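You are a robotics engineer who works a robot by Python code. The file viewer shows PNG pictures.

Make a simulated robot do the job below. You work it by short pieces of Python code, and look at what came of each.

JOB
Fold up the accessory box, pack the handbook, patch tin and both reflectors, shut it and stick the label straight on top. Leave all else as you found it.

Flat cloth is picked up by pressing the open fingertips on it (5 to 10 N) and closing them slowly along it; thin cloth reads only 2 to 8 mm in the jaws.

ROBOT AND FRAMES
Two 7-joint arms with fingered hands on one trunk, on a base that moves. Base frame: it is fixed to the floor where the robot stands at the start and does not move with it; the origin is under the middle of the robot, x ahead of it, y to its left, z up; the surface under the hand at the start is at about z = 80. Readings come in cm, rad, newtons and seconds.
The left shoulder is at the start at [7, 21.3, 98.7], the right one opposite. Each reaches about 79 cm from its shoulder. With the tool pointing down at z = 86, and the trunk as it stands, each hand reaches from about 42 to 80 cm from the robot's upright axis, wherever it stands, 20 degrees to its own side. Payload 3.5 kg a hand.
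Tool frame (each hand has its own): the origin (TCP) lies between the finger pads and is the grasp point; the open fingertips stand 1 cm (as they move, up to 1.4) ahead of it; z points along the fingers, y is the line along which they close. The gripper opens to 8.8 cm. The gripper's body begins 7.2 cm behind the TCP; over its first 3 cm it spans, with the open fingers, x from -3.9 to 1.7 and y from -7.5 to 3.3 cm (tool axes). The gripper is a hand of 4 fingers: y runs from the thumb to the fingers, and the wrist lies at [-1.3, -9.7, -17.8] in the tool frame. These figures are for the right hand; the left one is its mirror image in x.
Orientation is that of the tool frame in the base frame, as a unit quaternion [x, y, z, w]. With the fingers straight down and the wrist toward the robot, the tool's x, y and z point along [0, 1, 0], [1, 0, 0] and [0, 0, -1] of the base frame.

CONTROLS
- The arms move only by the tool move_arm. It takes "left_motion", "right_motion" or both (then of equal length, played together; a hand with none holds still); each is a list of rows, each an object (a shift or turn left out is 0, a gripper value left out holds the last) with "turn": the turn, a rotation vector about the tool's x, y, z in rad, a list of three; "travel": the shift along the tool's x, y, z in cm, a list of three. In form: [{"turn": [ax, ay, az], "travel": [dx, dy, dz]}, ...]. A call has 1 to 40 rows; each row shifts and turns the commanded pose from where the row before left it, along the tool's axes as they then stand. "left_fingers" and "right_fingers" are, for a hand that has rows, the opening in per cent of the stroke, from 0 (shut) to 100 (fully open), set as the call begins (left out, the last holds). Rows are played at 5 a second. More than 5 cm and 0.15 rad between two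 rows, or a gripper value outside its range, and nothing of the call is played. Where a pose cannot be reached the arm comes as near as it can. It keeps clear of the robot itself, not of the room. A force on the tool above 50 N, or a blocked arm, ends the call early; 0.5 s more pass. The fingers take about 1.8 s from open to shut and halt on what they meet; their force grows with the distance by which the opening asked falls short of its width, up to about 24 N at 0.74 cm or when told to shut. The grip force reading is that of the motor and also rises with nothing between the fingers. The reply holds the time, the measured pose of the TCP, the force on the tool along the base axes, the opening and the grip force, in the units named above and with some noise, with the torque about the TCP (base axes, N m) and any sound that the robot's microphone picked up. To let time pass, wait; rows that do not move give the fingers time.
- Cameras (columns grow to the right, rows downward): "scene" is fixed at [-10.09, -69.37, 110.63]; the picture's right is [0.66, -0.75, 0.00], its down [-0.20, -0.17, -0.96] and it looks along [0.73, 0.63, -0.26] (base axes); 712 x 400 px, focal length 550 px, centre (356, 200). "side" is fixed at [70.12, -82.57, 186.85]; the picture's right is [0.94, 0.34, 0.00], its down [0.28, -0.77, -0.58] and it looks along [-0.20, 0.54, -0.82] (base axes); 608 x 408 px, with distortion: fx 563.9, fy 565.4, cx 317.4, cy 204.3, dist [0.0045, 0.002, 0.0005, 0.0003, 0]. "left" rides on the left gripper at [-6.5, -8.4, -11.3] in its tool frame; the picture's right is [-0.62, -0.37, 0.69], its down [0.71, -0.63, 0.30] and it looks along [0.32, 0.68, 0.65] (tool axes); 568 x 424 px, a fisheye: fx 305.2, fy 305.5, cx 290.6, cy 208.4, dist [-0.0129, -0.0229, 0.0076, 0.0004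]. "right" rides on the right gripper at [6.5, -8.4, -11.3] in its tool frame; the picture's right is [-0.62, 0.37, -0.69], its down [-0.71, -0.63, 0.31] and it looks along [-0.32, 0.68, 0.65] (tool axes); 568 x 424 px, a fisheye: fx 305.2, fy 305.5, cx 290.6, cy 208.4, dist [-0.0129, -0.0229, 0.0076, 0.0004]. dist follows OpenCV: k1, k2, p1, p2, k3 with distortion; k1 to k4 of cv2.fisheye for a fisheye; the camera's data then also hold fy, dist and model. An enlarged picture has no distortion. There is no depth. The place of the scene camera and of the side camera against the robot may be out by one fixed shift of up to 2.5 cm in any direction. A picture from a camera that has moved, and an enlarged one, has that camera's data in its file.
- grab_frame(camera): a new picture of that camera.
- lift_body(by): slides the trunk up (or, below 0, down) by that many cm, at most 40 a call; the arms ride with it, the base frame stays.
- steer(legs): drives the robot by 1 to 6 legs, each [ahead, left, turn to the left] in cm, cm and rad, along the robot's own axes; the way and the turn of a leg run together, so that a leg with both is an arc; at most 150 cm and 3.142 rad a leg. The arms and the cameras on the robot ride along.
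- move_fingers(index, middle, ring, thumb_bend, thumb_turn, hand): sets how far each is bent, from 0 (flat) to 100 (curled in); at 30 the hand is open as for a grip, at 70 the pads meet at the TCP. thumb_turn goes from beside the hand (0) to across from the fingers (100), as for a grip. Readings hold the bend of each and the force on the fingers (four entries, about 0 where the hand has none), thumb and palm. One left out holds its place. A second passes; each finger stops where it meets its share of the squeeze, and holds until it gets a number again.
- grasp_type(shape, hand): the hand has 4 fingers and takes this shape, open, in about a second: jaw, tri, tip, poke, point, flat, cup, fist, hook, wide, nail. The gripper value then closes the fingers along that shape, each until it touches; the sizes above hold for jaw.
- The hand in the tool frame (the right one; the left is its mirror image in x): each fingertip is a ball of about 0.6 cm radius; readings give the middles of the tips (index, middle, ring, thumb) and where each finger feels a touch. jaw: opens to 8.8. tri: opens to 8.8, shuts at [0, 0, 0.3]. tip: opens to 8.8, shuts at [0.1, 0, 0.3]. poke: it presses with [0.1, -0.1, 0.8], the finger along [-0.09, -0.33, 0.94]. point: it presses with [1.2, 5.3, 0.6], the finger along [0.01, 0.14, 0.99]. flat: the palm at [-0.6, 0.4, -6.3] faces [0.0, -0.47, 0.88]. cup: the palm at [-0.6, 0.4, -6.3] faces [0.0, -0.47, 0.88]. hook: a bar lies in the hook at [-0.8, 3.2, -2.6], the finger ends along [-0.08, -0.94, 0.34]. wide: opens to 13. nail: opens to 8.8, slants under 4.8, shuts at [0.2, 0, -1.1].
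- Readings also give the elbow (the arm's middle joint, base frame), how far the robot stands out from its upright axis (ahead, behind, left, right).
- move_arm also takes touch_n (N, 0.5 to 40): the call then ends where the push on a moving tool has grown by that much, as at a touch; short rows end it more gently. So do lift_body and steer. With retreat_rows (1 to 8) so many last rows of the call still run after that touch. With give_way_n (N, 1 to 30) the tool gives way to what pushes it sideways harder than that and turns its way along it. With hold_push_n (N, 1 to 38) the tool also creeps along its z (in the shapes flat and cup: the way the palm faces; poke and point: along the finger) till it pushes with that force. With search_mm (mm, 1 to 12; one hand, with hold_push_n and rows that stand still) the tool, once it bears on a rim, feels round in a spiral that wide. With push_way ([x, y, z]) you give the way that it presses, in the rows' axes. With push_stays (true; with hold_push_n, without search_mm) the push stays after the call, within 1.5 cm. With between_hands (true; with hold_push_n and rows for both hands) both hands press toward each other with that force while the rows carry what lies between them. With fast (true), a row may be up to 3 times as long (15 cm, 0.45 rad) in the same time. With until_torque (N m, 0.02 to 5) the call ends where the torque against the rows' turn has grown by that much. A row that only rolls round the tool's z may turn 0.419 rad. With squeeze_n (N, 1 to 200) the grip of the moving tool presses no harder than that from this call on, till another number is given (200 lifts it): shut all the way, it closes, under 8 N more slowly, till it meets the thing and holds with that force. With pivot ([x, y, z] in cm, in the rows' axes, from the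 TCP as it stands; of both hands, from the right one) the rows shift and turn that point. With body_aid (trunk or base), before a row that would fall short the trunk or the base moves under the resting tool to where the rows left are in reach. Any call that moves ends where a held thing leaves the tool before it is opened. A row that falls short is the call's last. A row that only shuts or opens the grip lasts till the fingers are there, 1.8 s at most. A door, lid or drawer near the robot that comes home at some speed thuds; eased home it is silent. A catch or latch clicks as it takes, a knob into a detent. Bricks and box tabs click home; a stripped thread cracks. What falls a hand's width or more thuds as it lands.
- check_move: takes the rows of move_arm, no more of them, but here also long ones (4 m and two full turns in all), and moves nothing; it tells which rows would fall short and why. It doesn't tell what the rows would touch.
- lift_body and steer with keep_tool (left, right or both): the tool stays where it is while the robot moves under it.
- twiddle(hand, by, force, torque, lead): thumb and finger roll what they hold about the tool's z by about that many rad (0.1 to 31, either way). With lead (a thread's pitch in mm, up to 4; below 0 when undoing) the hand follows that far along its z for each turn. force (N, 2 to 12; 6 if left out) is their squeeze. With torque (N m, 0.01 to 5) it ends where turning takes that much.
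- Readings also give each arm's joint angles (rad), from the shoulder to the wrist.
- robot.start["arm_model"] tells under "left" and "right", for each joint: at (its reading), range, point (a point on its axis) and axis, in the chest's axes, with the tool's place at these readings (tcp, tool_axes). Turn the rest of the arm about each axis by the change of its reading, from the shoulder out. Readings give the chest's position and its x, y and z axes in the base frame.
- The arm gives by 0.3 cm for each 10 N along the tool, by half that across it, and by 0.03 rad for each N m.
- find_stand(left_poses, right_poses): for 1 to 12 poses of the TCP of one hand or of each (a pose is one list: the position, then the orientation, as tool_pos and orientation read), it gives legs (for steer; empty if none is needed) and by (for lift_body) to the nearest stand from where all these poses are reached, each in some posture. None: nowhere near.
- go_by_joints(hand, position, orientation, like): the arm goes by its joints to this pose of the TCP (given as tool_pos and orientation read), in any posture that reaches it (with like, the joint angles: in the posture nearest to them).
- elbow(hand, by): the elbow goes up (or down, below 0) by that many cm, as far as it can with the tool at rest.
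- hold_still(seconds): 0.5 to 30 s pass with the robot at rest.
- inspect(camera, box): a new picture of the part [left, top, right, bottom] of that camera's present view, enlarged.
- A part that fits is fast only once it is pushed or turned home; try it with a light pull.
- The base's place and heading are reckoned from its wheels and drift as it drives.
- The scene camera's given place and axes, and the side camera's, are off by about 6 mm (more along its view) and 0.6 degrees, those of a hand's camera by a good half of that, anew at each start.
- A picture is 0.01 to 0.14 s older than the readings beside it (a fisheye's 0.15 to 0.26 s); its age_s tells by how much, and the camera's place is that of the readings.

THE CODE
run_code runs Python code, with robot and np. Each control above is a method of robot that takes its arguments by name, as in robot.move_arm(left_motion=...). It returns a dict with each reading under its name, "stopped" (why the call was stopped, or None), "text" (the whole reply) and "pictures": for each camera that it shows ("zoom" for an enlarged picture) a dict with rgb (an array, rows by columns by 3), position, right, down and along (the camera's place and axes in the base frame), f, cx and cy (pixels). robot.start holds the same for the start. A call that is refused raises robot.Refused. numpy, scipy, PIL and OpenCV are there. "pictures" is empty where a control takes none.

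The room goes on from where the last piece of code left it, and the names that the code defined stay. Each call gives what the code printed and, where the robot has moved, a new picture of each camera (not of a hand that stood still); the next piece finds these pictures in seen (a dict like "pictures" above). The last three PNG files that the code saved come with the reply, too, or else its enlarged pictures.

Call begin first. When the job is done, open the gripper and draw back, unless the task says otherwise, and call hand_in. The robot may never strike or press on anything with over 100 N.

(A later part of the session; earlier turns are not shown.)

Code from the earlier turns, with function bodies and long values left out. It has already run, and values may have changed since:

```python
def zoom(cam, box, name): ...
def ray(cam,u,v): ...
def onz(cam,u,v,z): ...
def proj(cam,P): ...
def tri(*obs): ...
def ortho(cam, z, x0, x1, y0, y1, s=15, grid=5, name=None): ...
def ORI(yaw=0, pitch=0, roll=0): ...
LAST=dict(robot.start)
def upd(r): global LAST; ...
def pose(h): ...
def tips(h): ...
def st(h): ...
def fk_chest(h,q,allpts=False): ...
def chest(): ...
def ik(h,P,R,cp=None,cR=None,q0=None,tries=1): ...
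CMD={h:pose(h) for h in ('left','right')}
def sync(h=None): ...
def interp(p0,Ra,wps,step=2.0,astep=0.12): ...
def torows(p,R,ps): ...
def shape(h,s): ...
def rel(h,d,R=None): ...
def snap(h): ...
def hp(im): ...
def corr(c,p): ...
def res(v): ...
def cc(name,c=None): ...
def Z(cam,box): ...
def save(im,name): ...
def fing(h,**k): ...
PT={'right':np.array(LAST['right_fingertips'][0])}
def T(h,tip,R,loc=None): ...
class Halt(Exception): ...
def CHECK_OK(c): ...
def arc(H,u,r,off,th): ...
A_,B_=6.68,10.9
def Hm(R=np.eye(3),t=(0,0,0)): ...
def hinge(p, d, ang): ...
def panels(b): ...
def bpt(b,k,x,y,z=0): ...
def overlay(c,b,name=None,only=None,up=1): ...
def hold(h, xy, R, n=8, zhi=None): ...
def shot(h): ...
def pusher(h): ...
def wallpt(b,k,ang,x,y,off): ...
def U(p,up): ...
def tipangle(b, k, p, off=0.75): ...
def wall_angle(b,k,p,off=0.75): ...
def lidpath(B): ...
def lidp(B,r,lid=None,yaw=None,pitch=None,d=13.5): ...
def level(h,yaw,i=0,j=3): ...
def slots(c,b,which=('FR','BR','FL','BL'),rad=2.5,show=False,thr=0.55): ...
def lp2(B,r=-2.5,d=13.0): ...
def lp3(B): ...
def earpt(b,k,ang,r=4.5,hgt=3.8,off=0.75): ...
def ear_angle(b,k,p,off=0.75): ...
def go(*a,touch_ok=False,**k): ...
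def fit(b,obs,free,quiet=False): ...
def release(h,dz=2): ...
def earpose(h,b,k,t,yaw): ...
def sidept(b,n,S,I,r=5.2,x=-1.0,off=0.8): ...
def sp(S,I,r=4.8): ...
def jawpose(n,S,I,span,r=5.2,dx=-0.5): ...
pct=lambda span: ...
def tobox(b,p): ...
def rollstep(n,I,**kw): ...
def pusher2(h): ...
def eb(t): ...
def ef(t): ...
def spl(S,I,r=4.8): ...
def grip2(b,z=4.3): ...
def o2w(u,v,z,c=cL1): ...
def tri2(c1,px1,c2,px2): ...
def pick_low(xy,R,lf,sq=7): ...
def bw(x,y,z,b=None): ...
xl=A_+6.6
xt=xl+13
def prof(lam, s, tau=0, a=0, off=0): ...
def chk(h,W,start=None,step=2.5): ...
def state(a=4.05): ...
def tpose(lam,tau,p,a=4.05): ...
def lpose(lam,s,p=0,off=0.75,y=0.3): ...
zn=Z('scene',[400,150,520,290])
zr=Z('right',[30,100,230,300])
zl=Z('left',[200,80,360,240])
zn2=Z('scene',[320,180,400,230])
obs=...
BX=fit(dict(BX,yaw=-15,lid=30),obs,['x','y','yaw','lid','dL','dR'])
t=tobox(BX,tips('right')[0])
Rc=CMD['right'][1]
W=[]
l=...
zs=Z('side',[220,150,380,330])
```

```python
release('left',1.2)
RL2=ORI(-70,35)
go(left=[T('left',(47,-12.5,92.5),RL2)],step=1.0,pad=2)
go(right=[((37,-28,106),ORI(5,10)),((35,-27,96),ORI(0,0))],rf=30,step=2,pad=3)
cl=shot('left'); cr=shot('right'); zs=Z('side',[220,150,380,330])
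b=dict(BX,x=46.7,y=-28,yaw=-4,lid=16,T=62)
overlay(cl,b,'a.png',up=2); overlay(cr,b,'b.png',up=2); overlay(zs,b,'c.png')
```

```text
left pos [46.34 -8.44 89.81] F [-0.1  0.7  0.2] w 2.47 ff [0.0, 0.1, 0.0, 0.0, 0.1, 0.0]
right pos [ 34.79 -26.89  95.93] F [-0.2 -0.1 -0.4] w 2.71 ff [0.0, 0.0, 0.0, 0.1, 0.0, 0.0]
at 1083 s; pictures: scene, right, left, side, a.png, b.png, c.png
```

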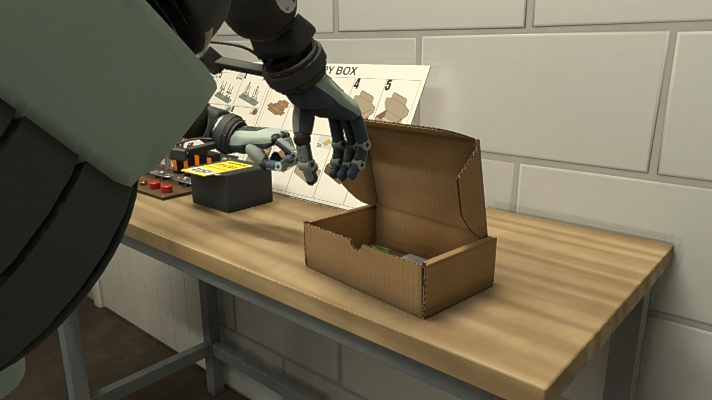

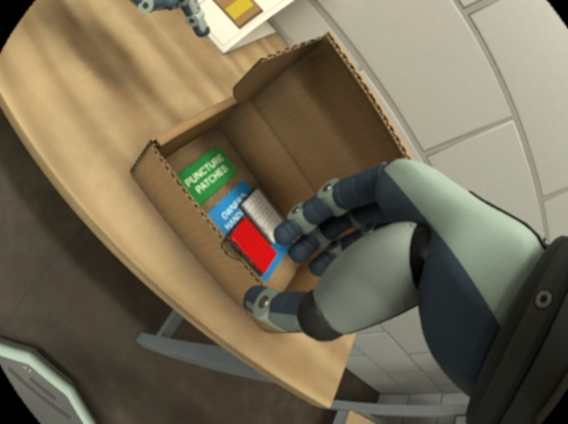

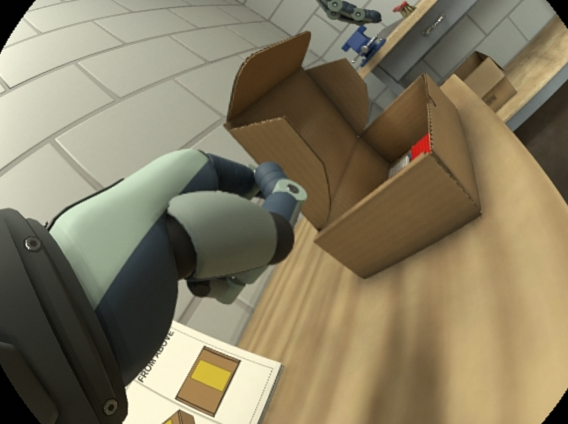

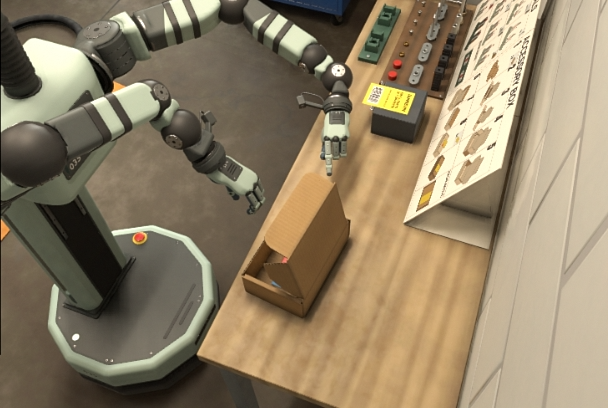

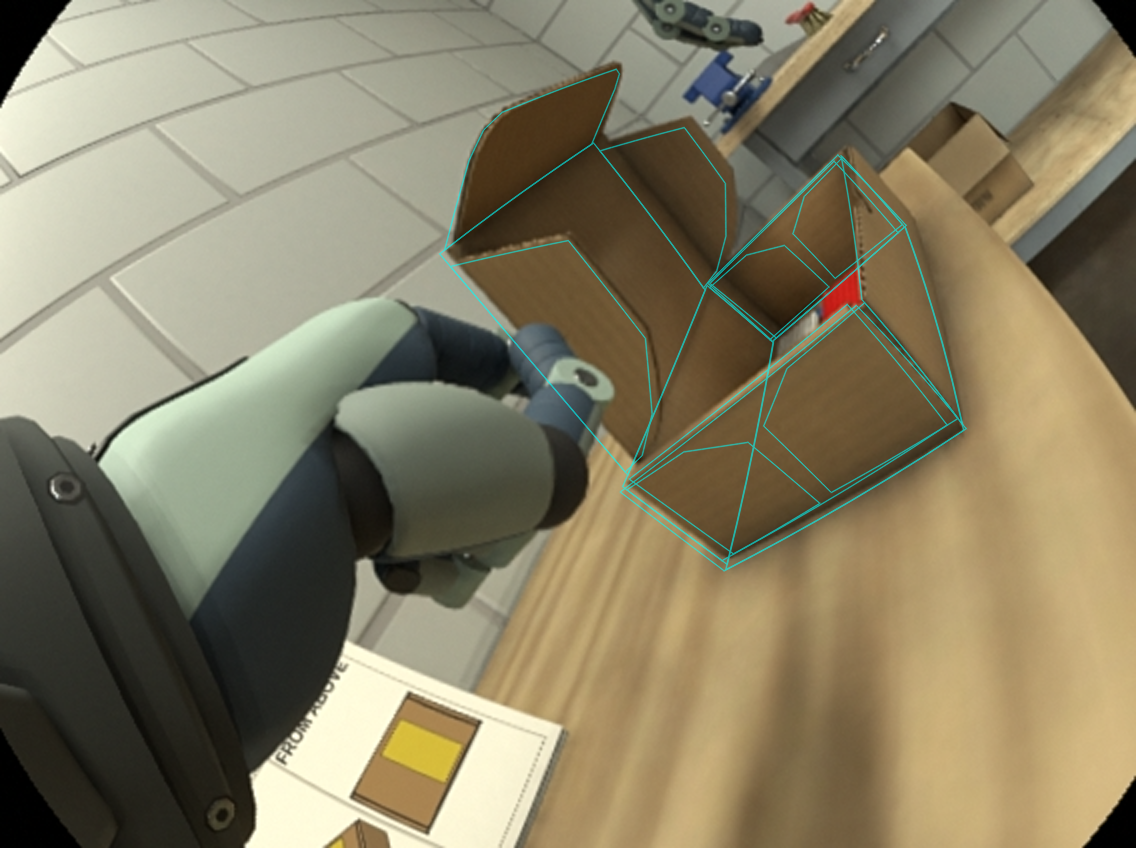

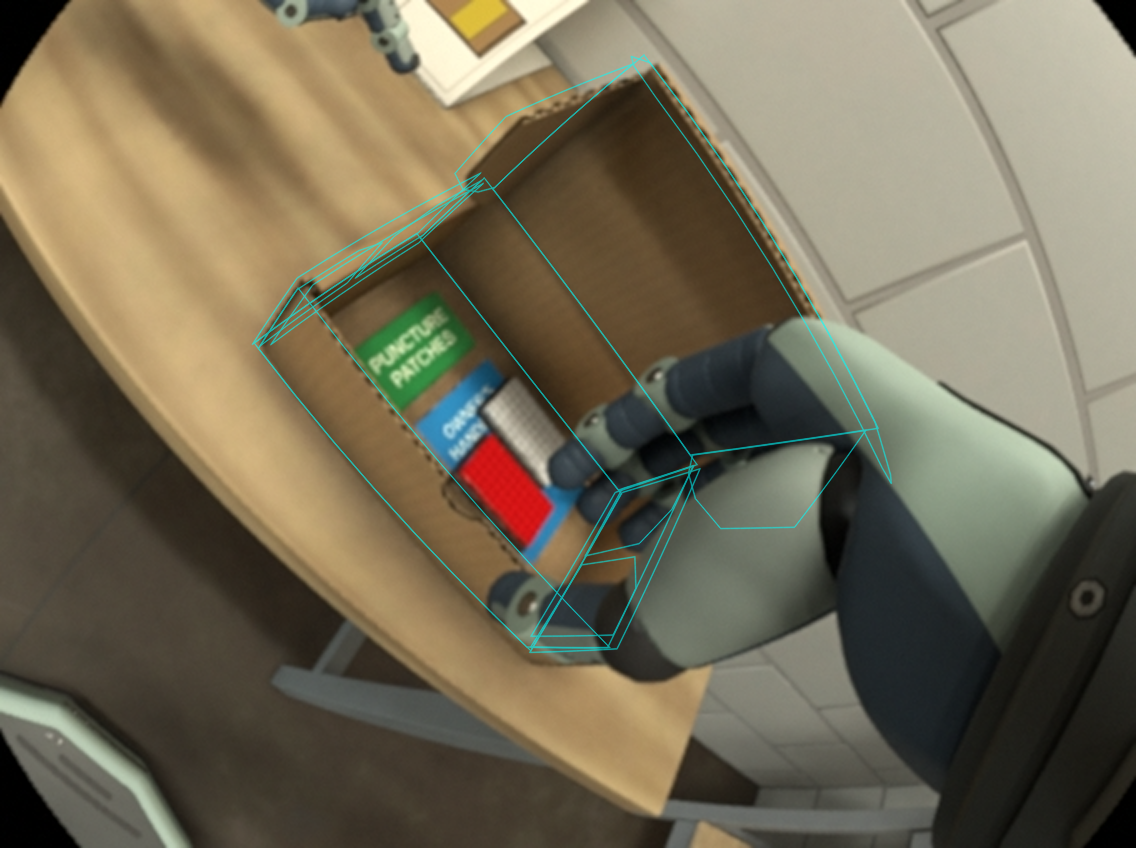

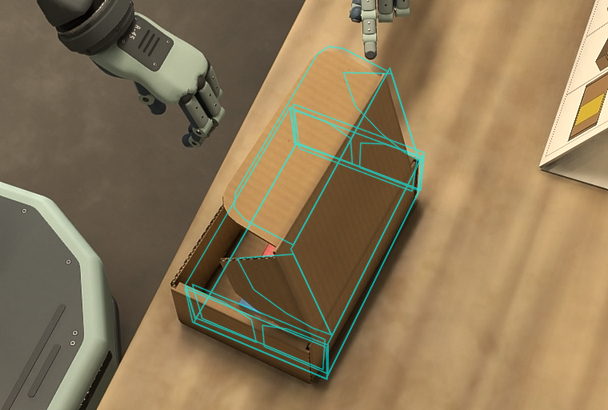

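```python
u2=lambda p:U(p,2)
obs=[(zs,'F',(-A_-6.5,-10.55),(172,287)),(zs,'base',(A_+.1,-B_-.1,-.15),(312,382)),(zs,'SR',(6.8,-17.5),(309,346)),(zs,'SL',(6.8,17.5),(417,160)),(zs,'lid',(xt,-9.75),(275,251)),(zs,'dR',(xl+10.3,-15.4),(222,260)),
(cl,'base',(-A_,B_+.1,-.15),u2((962,428))),(cl,'base',(A_+.1,B_+.1,-.15),u2((731,557))),(cl,'dL',(xl+10.3,15.4),u2((572,235))),(cl,'dL',(xl+5.7,15.4),u2((650,327))),(cl,'lid',(xt,9.75),u2((449,250))),(cl,'dR',(xl+10.3,-15.4),u2((693,118))),(cl,'F',(-A_-6.5,-10.55),u2((848,148))),(cl,'T',(xt+5.3,-8.9),u2((620,65))),
(cr,'F',(-A_-6.5,10.55),u2((306,282))),(cr,'dL',(xl+10.3,15.4),u2((521,121)))]
BX=fit(b,obs,['x','y','yaw','lid','dL','dR','T','F']); overlay(zs,BX,'c.png'); overlay(cl,BX,'a.png',up=2); overlay(cr,BX,'b.png',up=2)
```

```text
{'x': 46.05, 'y': -28.5, 'yaw': -6.85, 'lid': 14.99, 'dL': 83.19, 'dR': 81.65, 'T': 58.57, 'F': 90.63} res [ 4.1 -4.  -1.9  1.5 -0.   4.1  2.2 -1.   1.3  0.4  0.1 -0.2  2.   0.7
 -0.4  0.9 -1.2 -1.  -1.4  0.2 -1.3 -1.5 -0.1 -2.3  0.1 -0.7  0.4 -1.1
 -0.   3.2 -1.7  1.9]
at 1083 s; pictures: c.png, a.png, b.png
```

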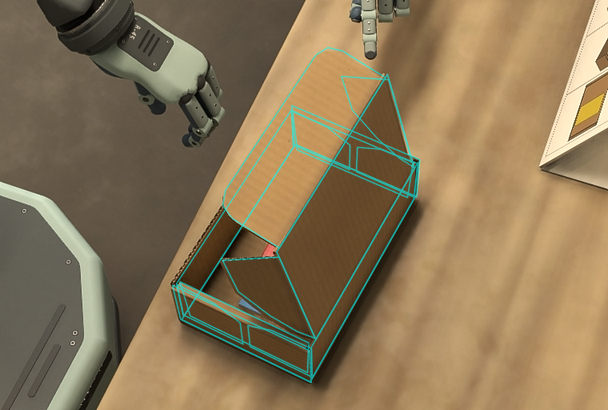

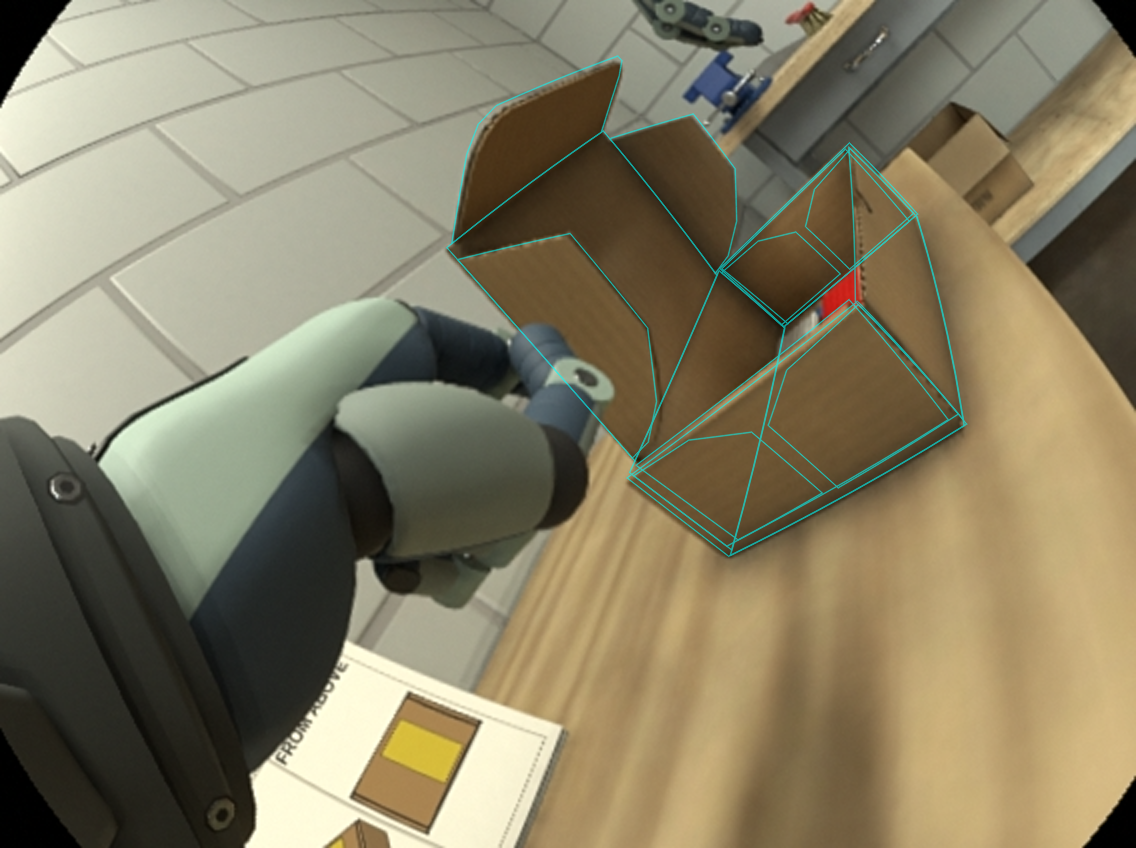

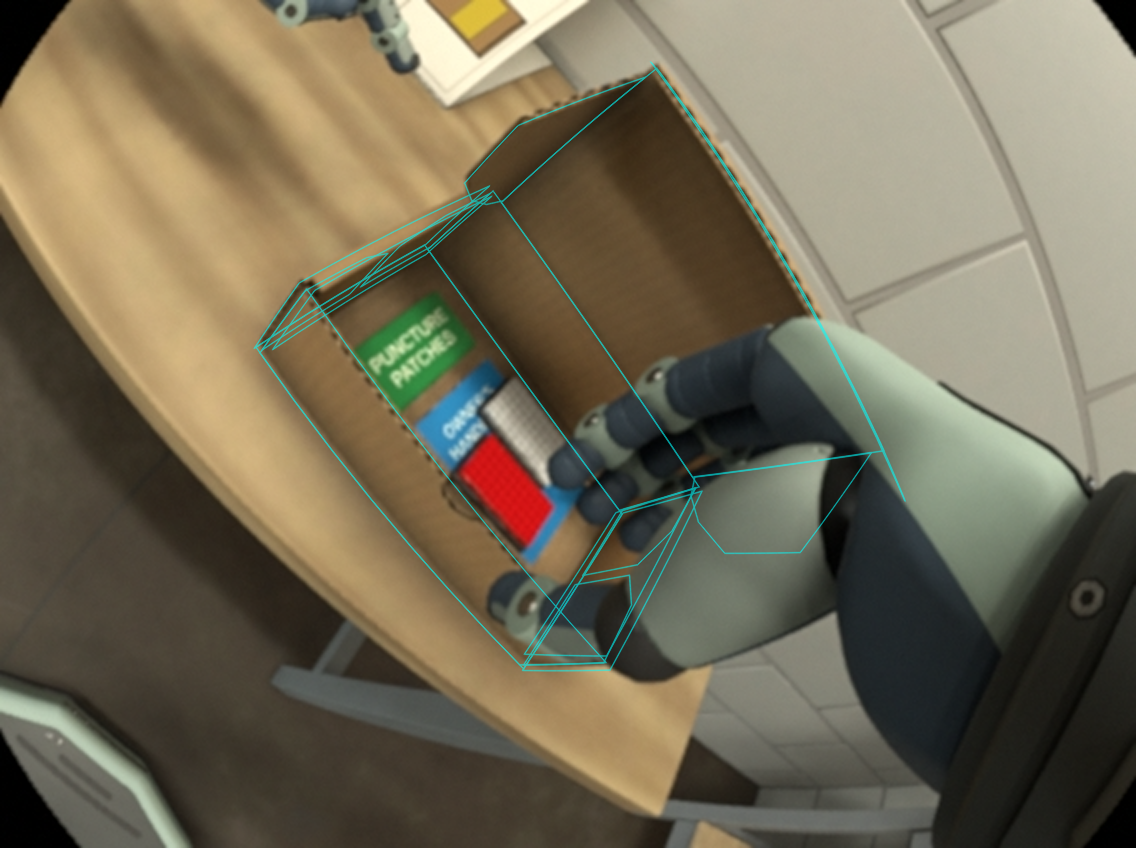

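```python
BX['F']=88.5
RH=ORI(BX['yaw']+2,0)
go(right=[(bw(-6.85,1,10),RH),(bw(-6.85,1,8),RH)],step=1.5,quiet=True)
go(right=[(bw(-6.85,1,4.3),RH)],step=0.5,touch_n=2)
go(right=[],rf=0,pad=6,squeeze_n=14)
b=dict(BX,x=48,y=-28.2,yaw=0)
go(right=[(bw(-6.85,1,4.3,b),ORI(2.5,0))],step=0.3,astep=0.02,pad=3)
for i in range(2): go(right=[],pad=6,hold_push_n=12,push_stays=True)
cl=shot('left'); zs=Z('side',[220,150,380,330])
overlay(cl,b,'a.png',up=2); overlay(zs,b,'c.png')
```

```text
right pos [ 39.06 -26.82  84.34] F [0.  0.3 0.2] w 2.71 ff [0.0, 0.0, 0.0, 0.0, 0.1, 0.1]
right pos [ 39.06 -26.81  84.33] F [-0.3  0.7 -0.8] w 0.14 ff [6.8, 1.6, 2.8, 0.1, 11.3, 0.0]
right pos [ 40.85 -27.23  84.23] F [-0.9 -0.6  0.3] w 0.03 ff [11.8, 1.1, 0.7, 0.0, 13.2, 0.1]
right pos [ 40.89 -26.97  84.08] F [-1.9  1.8 12.5] w 0.11 ff [10.2, 2.0, 1.4, 0.1, 14.4, 0.0]
right pos [ 40.89 -26.98  84.08] F [-2.   1.3 12.1] w 0.11 ff [10.4, 2.0, 1.5, 0.0, 14.5, 0.0]
at 1095 s; pictures: scene, right, side, a.png, c.png
```

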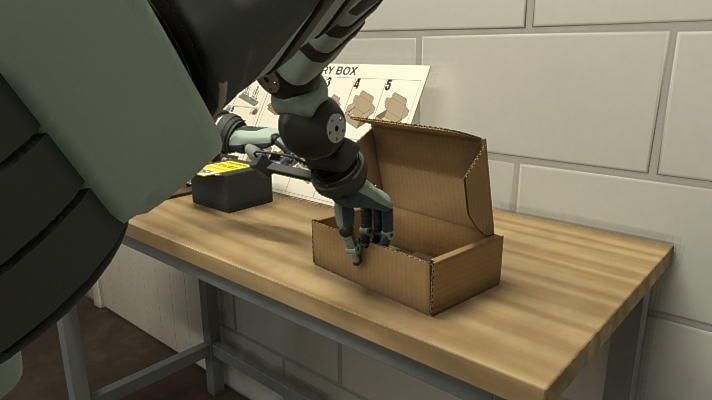

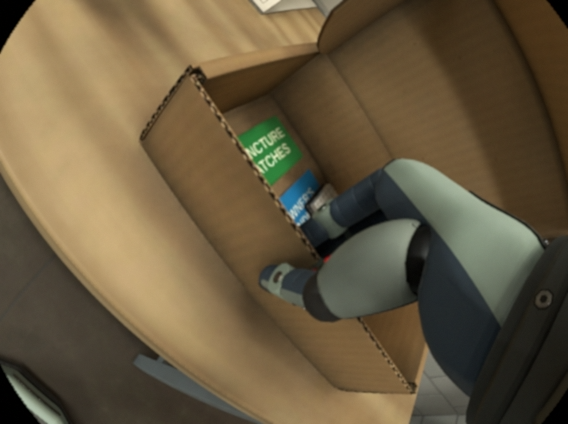

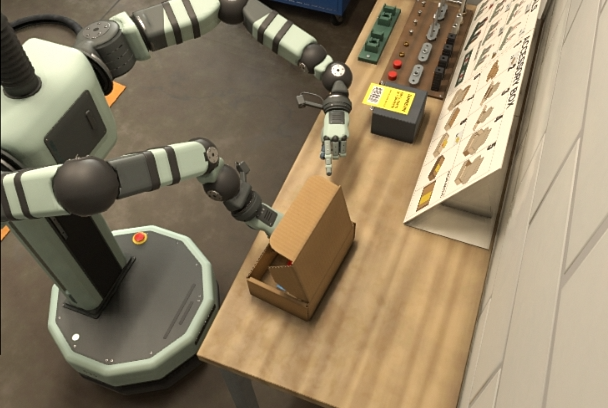

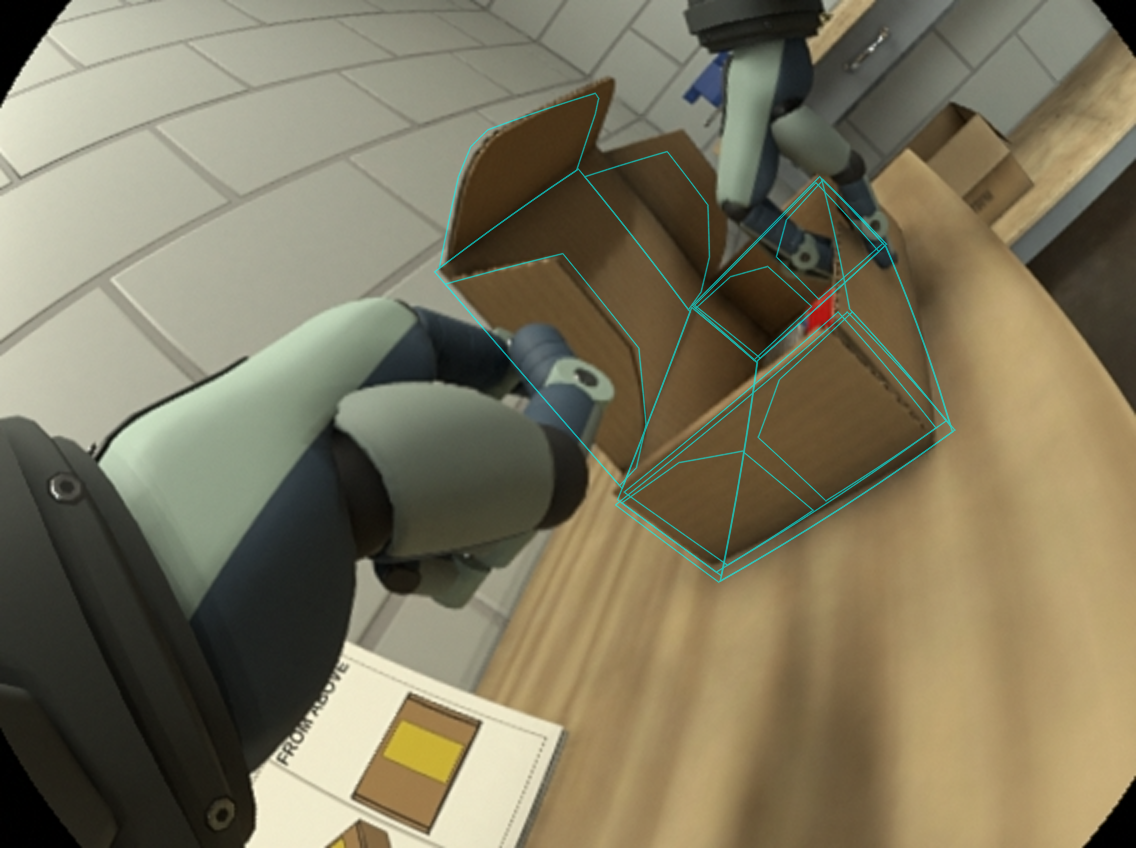

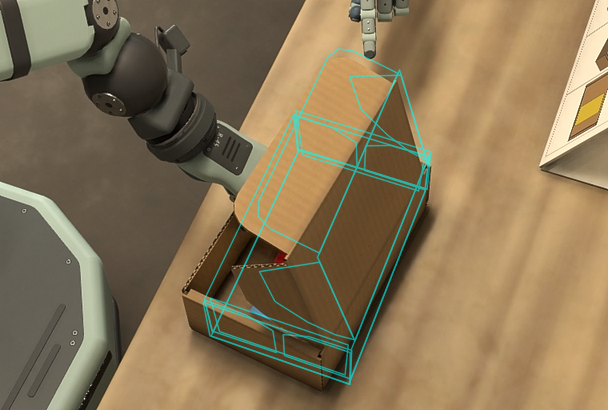

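```python
obs=[(zs,'F',(-A_-6.5,-10.55),(183,291)),(zs,'base',(A_+.1,-B_-.1,-.15),(323,391)),(zs,'SR',(6.8,-17.5),(321,354)),(zs,'SL',(6.8,17.5),(431,168)),(zs,'lid',(xt,-9.75),(288,256)),(zs,'dR',(xl+10.3,-15.4),(232,267)),
(cl,'base',(-A_,B_+.1,-.15),u2((936,437))),(cl,'base',(A_+.1,B_+.1,-.15),u2((721,566))),(cl,'dL',(xl+10.3,15.4),u2((558,256))),(cl,'lid',(xt,9.75),u2((443,272))),(cl,'dR',(xl+10.3,-15.4),u2((683,129)))]
BX=fit(dict(b,yaw=-7),obs,['x','y','yaw','lid','dL','dR'])
RL2=ORI(BX['yaw']-68,35); PT['left']=np.array(LAST['left_fingertips'][0])
go(left=[T('left',bw(1.0,12.5,12.6),RL2)],step=0.8,pad=2); print(tobox(BX,tips('left')[0]))
go(left=[T('left',bw(1.3,10.3,12.7),RL2),T('left',bw(2.0,8.9,13.0),RL2),T('left',bw(2.9,7.7,13.3),RL2)],step=0.35); print(tobox(BX,tips('left')[0]))
b=dict(BX,lid=7,dL=128)
cl=shot('left'); cr=shot('right'); zs=Z('side',[220,150,380,330])
overlay(cl,b,'a.png',up=2); overlay(cr,b,'b.png',up=2); overlay(zs,b,'c.png')
```

```text
{'x': 47.22, 'y': -28.81, 'yaw': -6.86, 'lid': 14.97, 'dL': 82.6, 'dR': 81.43} res [ 1.4 -2.1 -1.9 -0.2 -0.5  3.7 -0.9 -2.7  0.8  3.3  1.8  0.7  3.7  4.1
 -1.4  0.1  0.9  0.8  0.2 -2.3  1.5 -0.3]
left pos [ 48.95 -12.39  89.82] F [ 0.2 -1.1  0.2] w 2.47 ff [0.0, 0.1, 0.1, 0.0, 0.1, 0.1]
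[ 0.97 12.33 12.45]
left pos [ 50.5  -17.21  90.57] F [-2.1  3.2  0.2] w 2.43 ff [3.3, 0.0, 0.1, 0.0, 0.0, 0.0]
[ 2.88  7.92 13.07]
at 1101 s; pictures: scene, left, side, a.png, b.png, c.png
```

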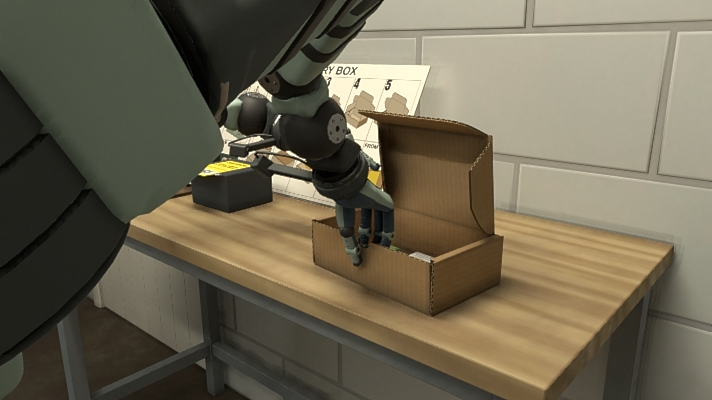

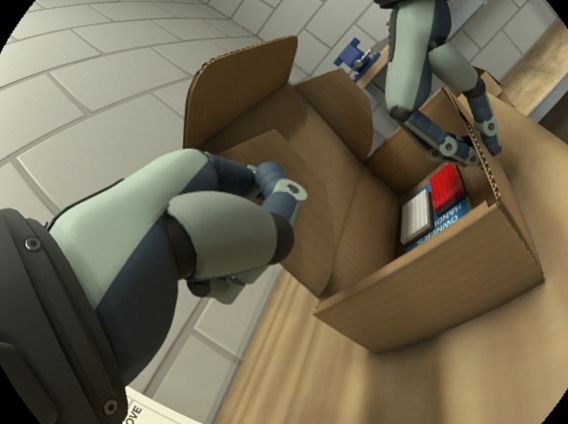

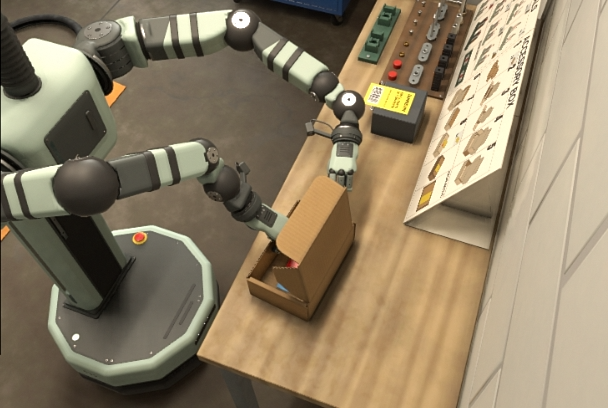

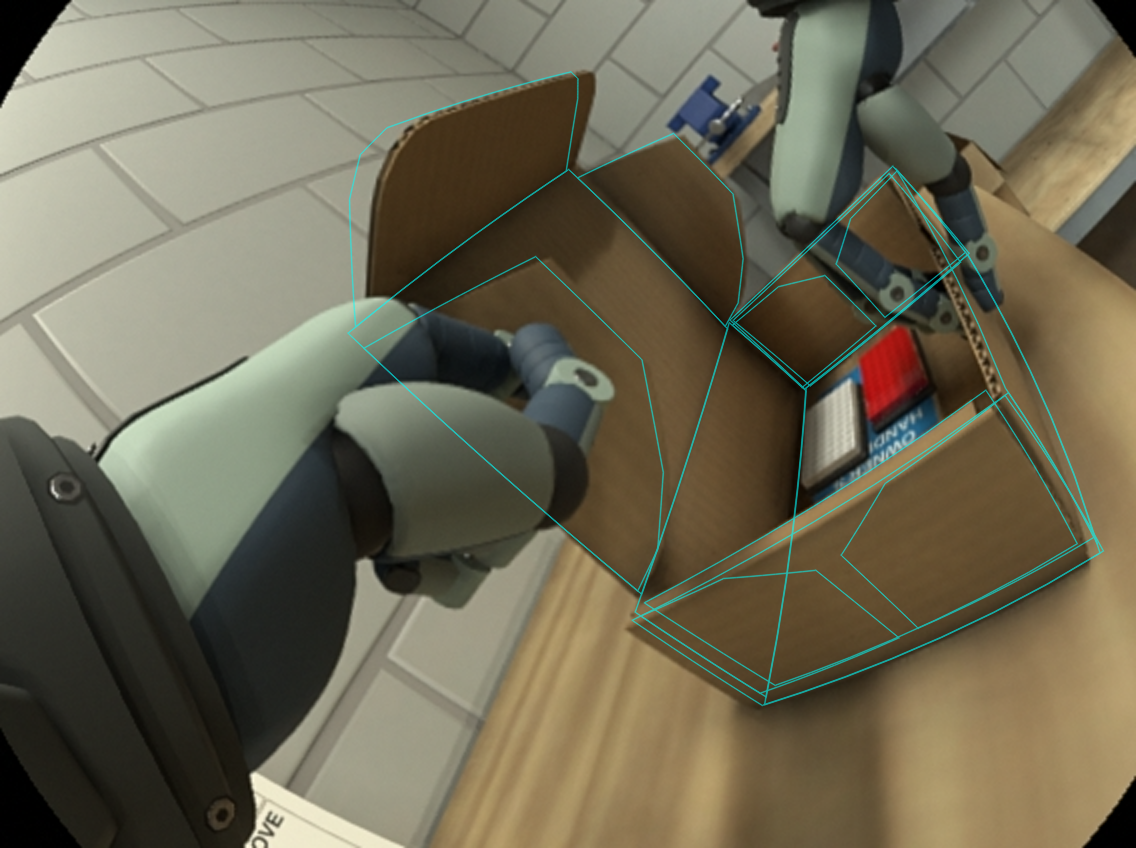

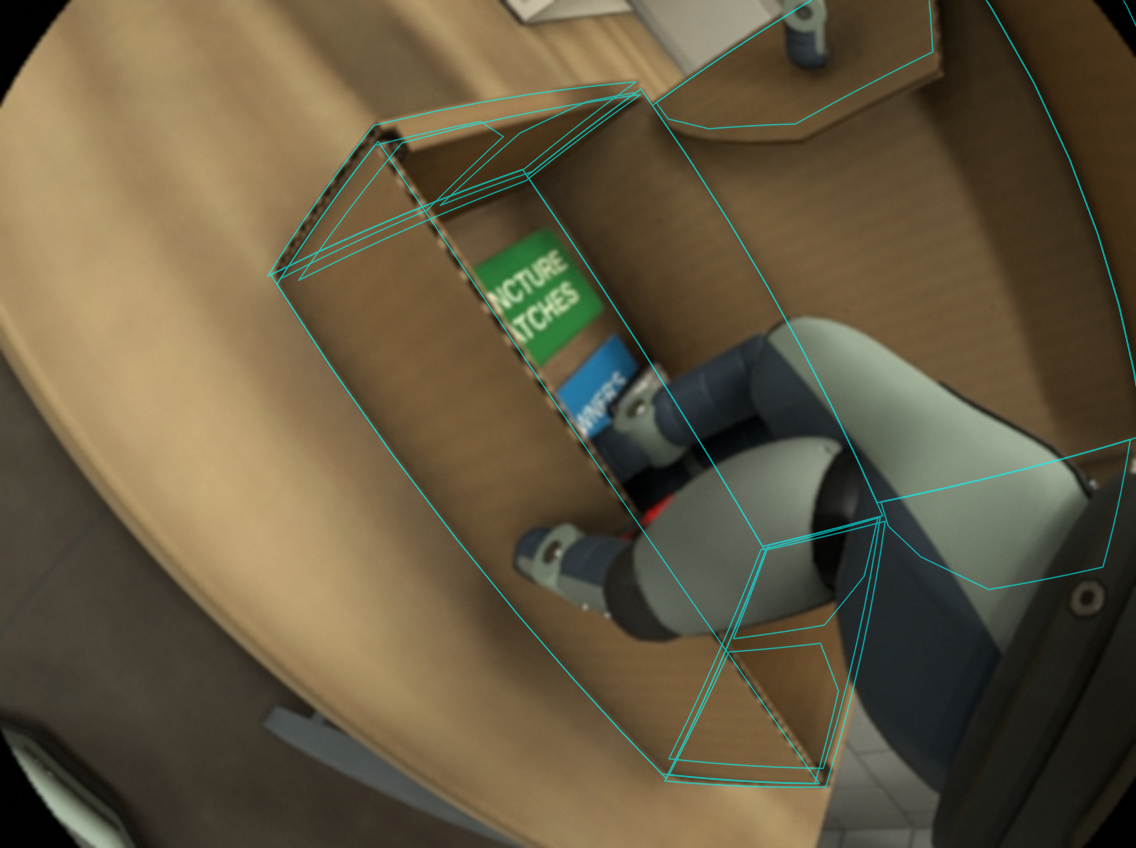

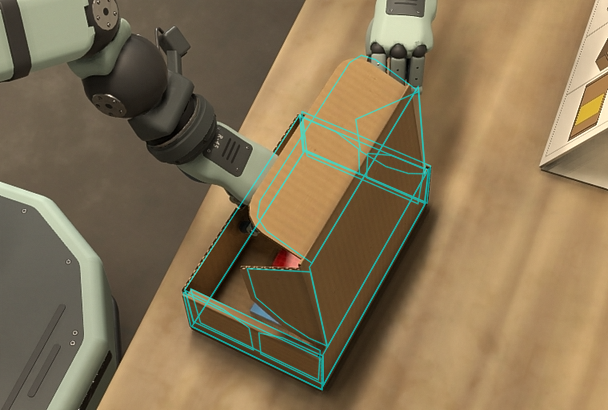

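```python
go(left=[T('left',bw(1.8,9.3,13.0),RL2),T('left',bw(0,15,12.6),RL2)],step=0.6,pad=4)
b=dict(BX,lid=10,dL=95)
cl=shot('left'); cr=shot('right')
overlay(cl,b,'a.png',up=2); overlay(cr,b,'b.png',up=2)
```

```text
left pos [48.57 -9.64 89.89] F [ 1.3  0.  -1.1] w 2.47 ff [0.1, 0.0, 0.0, 0.0, 0.0, 0.1]
at 1105 s; pictures: scene, left, side, a.png, b.png
```

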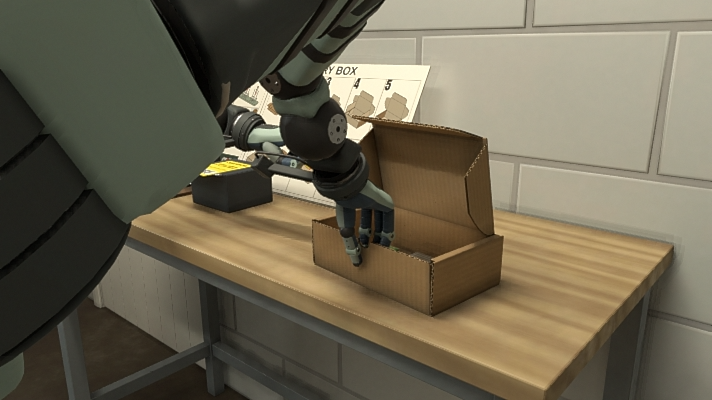

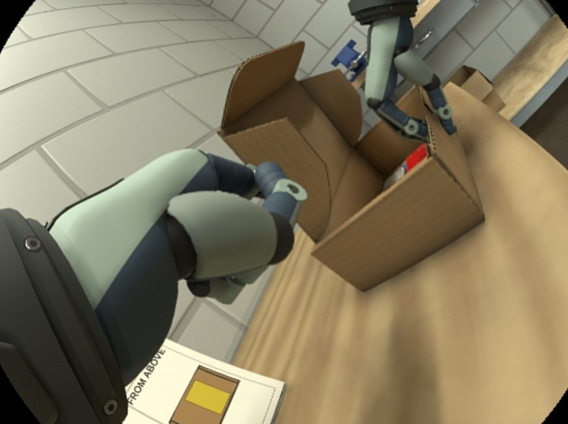

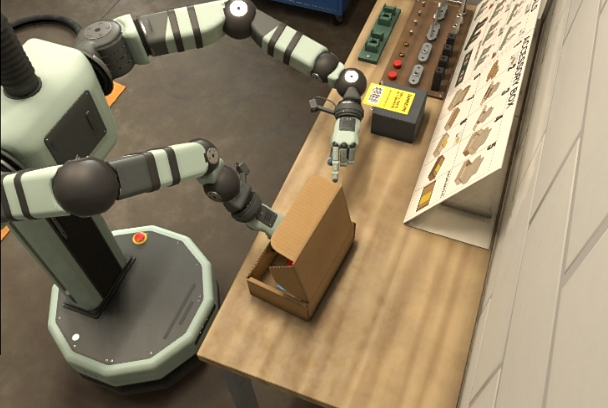

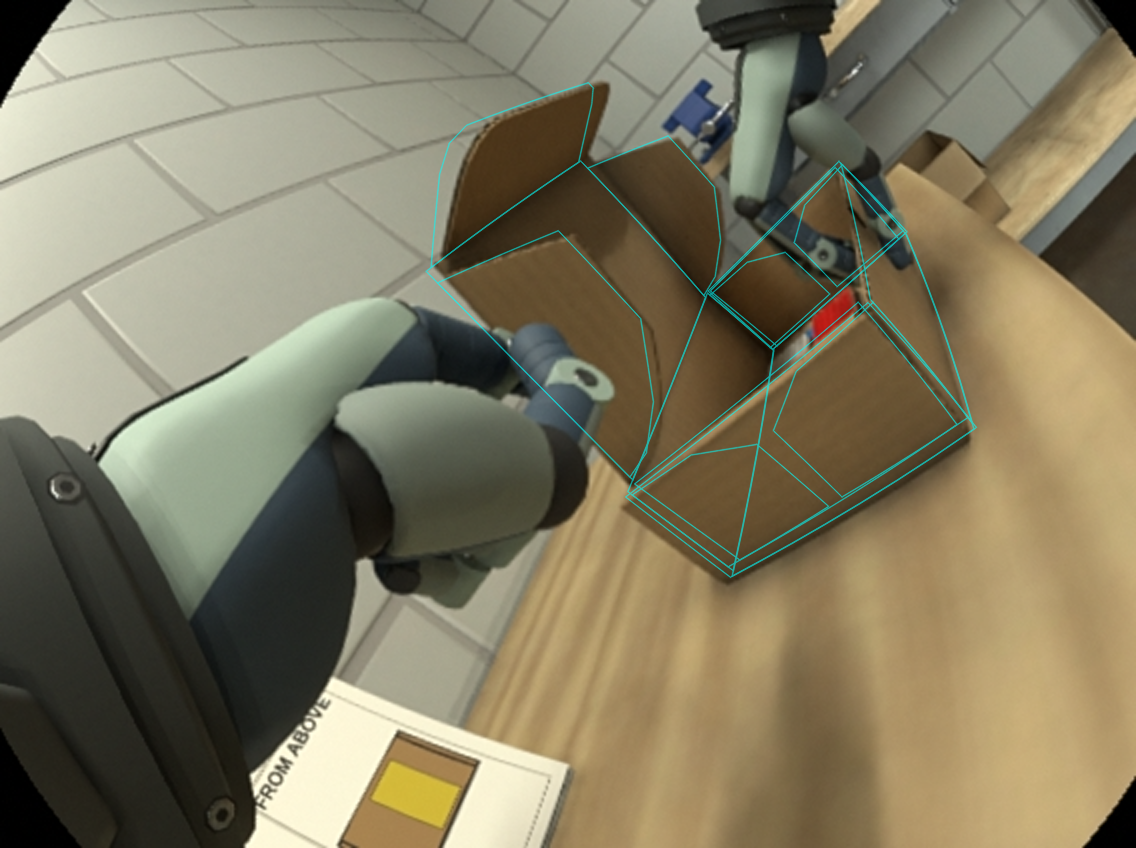

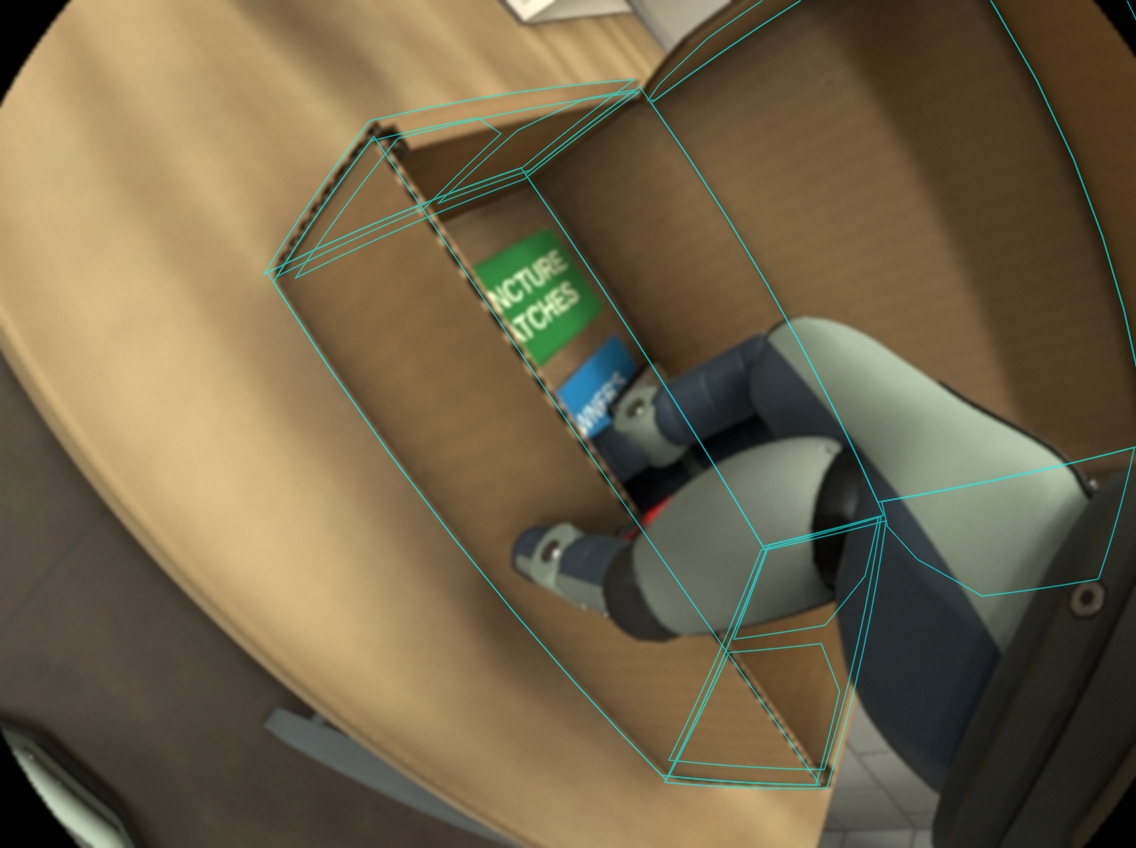

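```python
BX.update(dL=94,lid=13)
go(right=[],rf=32,pad=4,okstop=True); sync('right')
go(right=[(bw(-7.3,1,10.5),CMD['right'][1])],step=0.8,okstop=True)
RR2=ORI(BX['yaw']+68,35)
go(left=[T('left',bw(-6,20,16),RL2)],right=[(bw(-10,-14,14),ORI(35,15)),(bw(-4,-20,12),RR2)])
shape('left','jaw'); sync('left'); pusher('right'); sync('right')
RH=ORI(BX['yaw']-3,0)
go(right=[T('right',bw(0,-15,12.6),RR2)],left=[(bw(-10,12,14),ORI(-40,0)),(bw(-7.0,-1,10.5),RH)],lf=30,pad=4)
cl=shot('left'); overlay(cl,BX,'a.png',up=2); cr=shot('right'); overlay(cr,BX,'b.png',up=2); zs=Z('side',[220,150,380,330]); overlay(zs,BX,'c.png')
```

```text
right pos [ 40.93 -27.22  83.27] F [-0.1  0.7  0. ] w 2.91 ff [0.1, 0.1, 0.0, 0.1, 0.0, 0.1]
  !! off right 0.85 0.009 [ 0.04 -0.24 -0.81]
right pos [ 40.02 -27.05  90.4 ] F [ 0.5 -0.1 -0.2] w 2.91 ff [0.0, 0.0, 0.0, 0.0, 0.1, 0.1]
left pos [43.24 -4.12 93.33] F [ 0.2 -0.3  0.2] w 2.47 ff [0.1, 0.0, 0.1, 0.0, 0.0, 0.1]
right pos [ 41.02 -48.24  91.95] F [-0.2  0.2 -0.5] w 2.97 ff [0.1, 0.0, 0.1, 0.0, 0.0, 0.1]
[[0.41, 5.1, 0.2], [-0.86, -0.67, -4.91], [-2.08, -0.75, -5.34], [1.82, 3.02, -2.9]] [29.0, 100.0, 100.0, 100.0, 83.0]
left pos [ 39.95 -29.17  90.34] F [0.1 0.1 0. ] w 2.61 ff [0.0, 0.0, 0.0, 0.1, 0.0, 0.0]
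right pos [ 43.55 -47.55  89.89] F [ 0.2  0.  -0.4] w 2.44 ff [0.0, 0.0, 0.1, 0.0, 0.0, 0.1]
at 1123 s; pictures: scene, right, left, side, a.png, b.png, c.png
```

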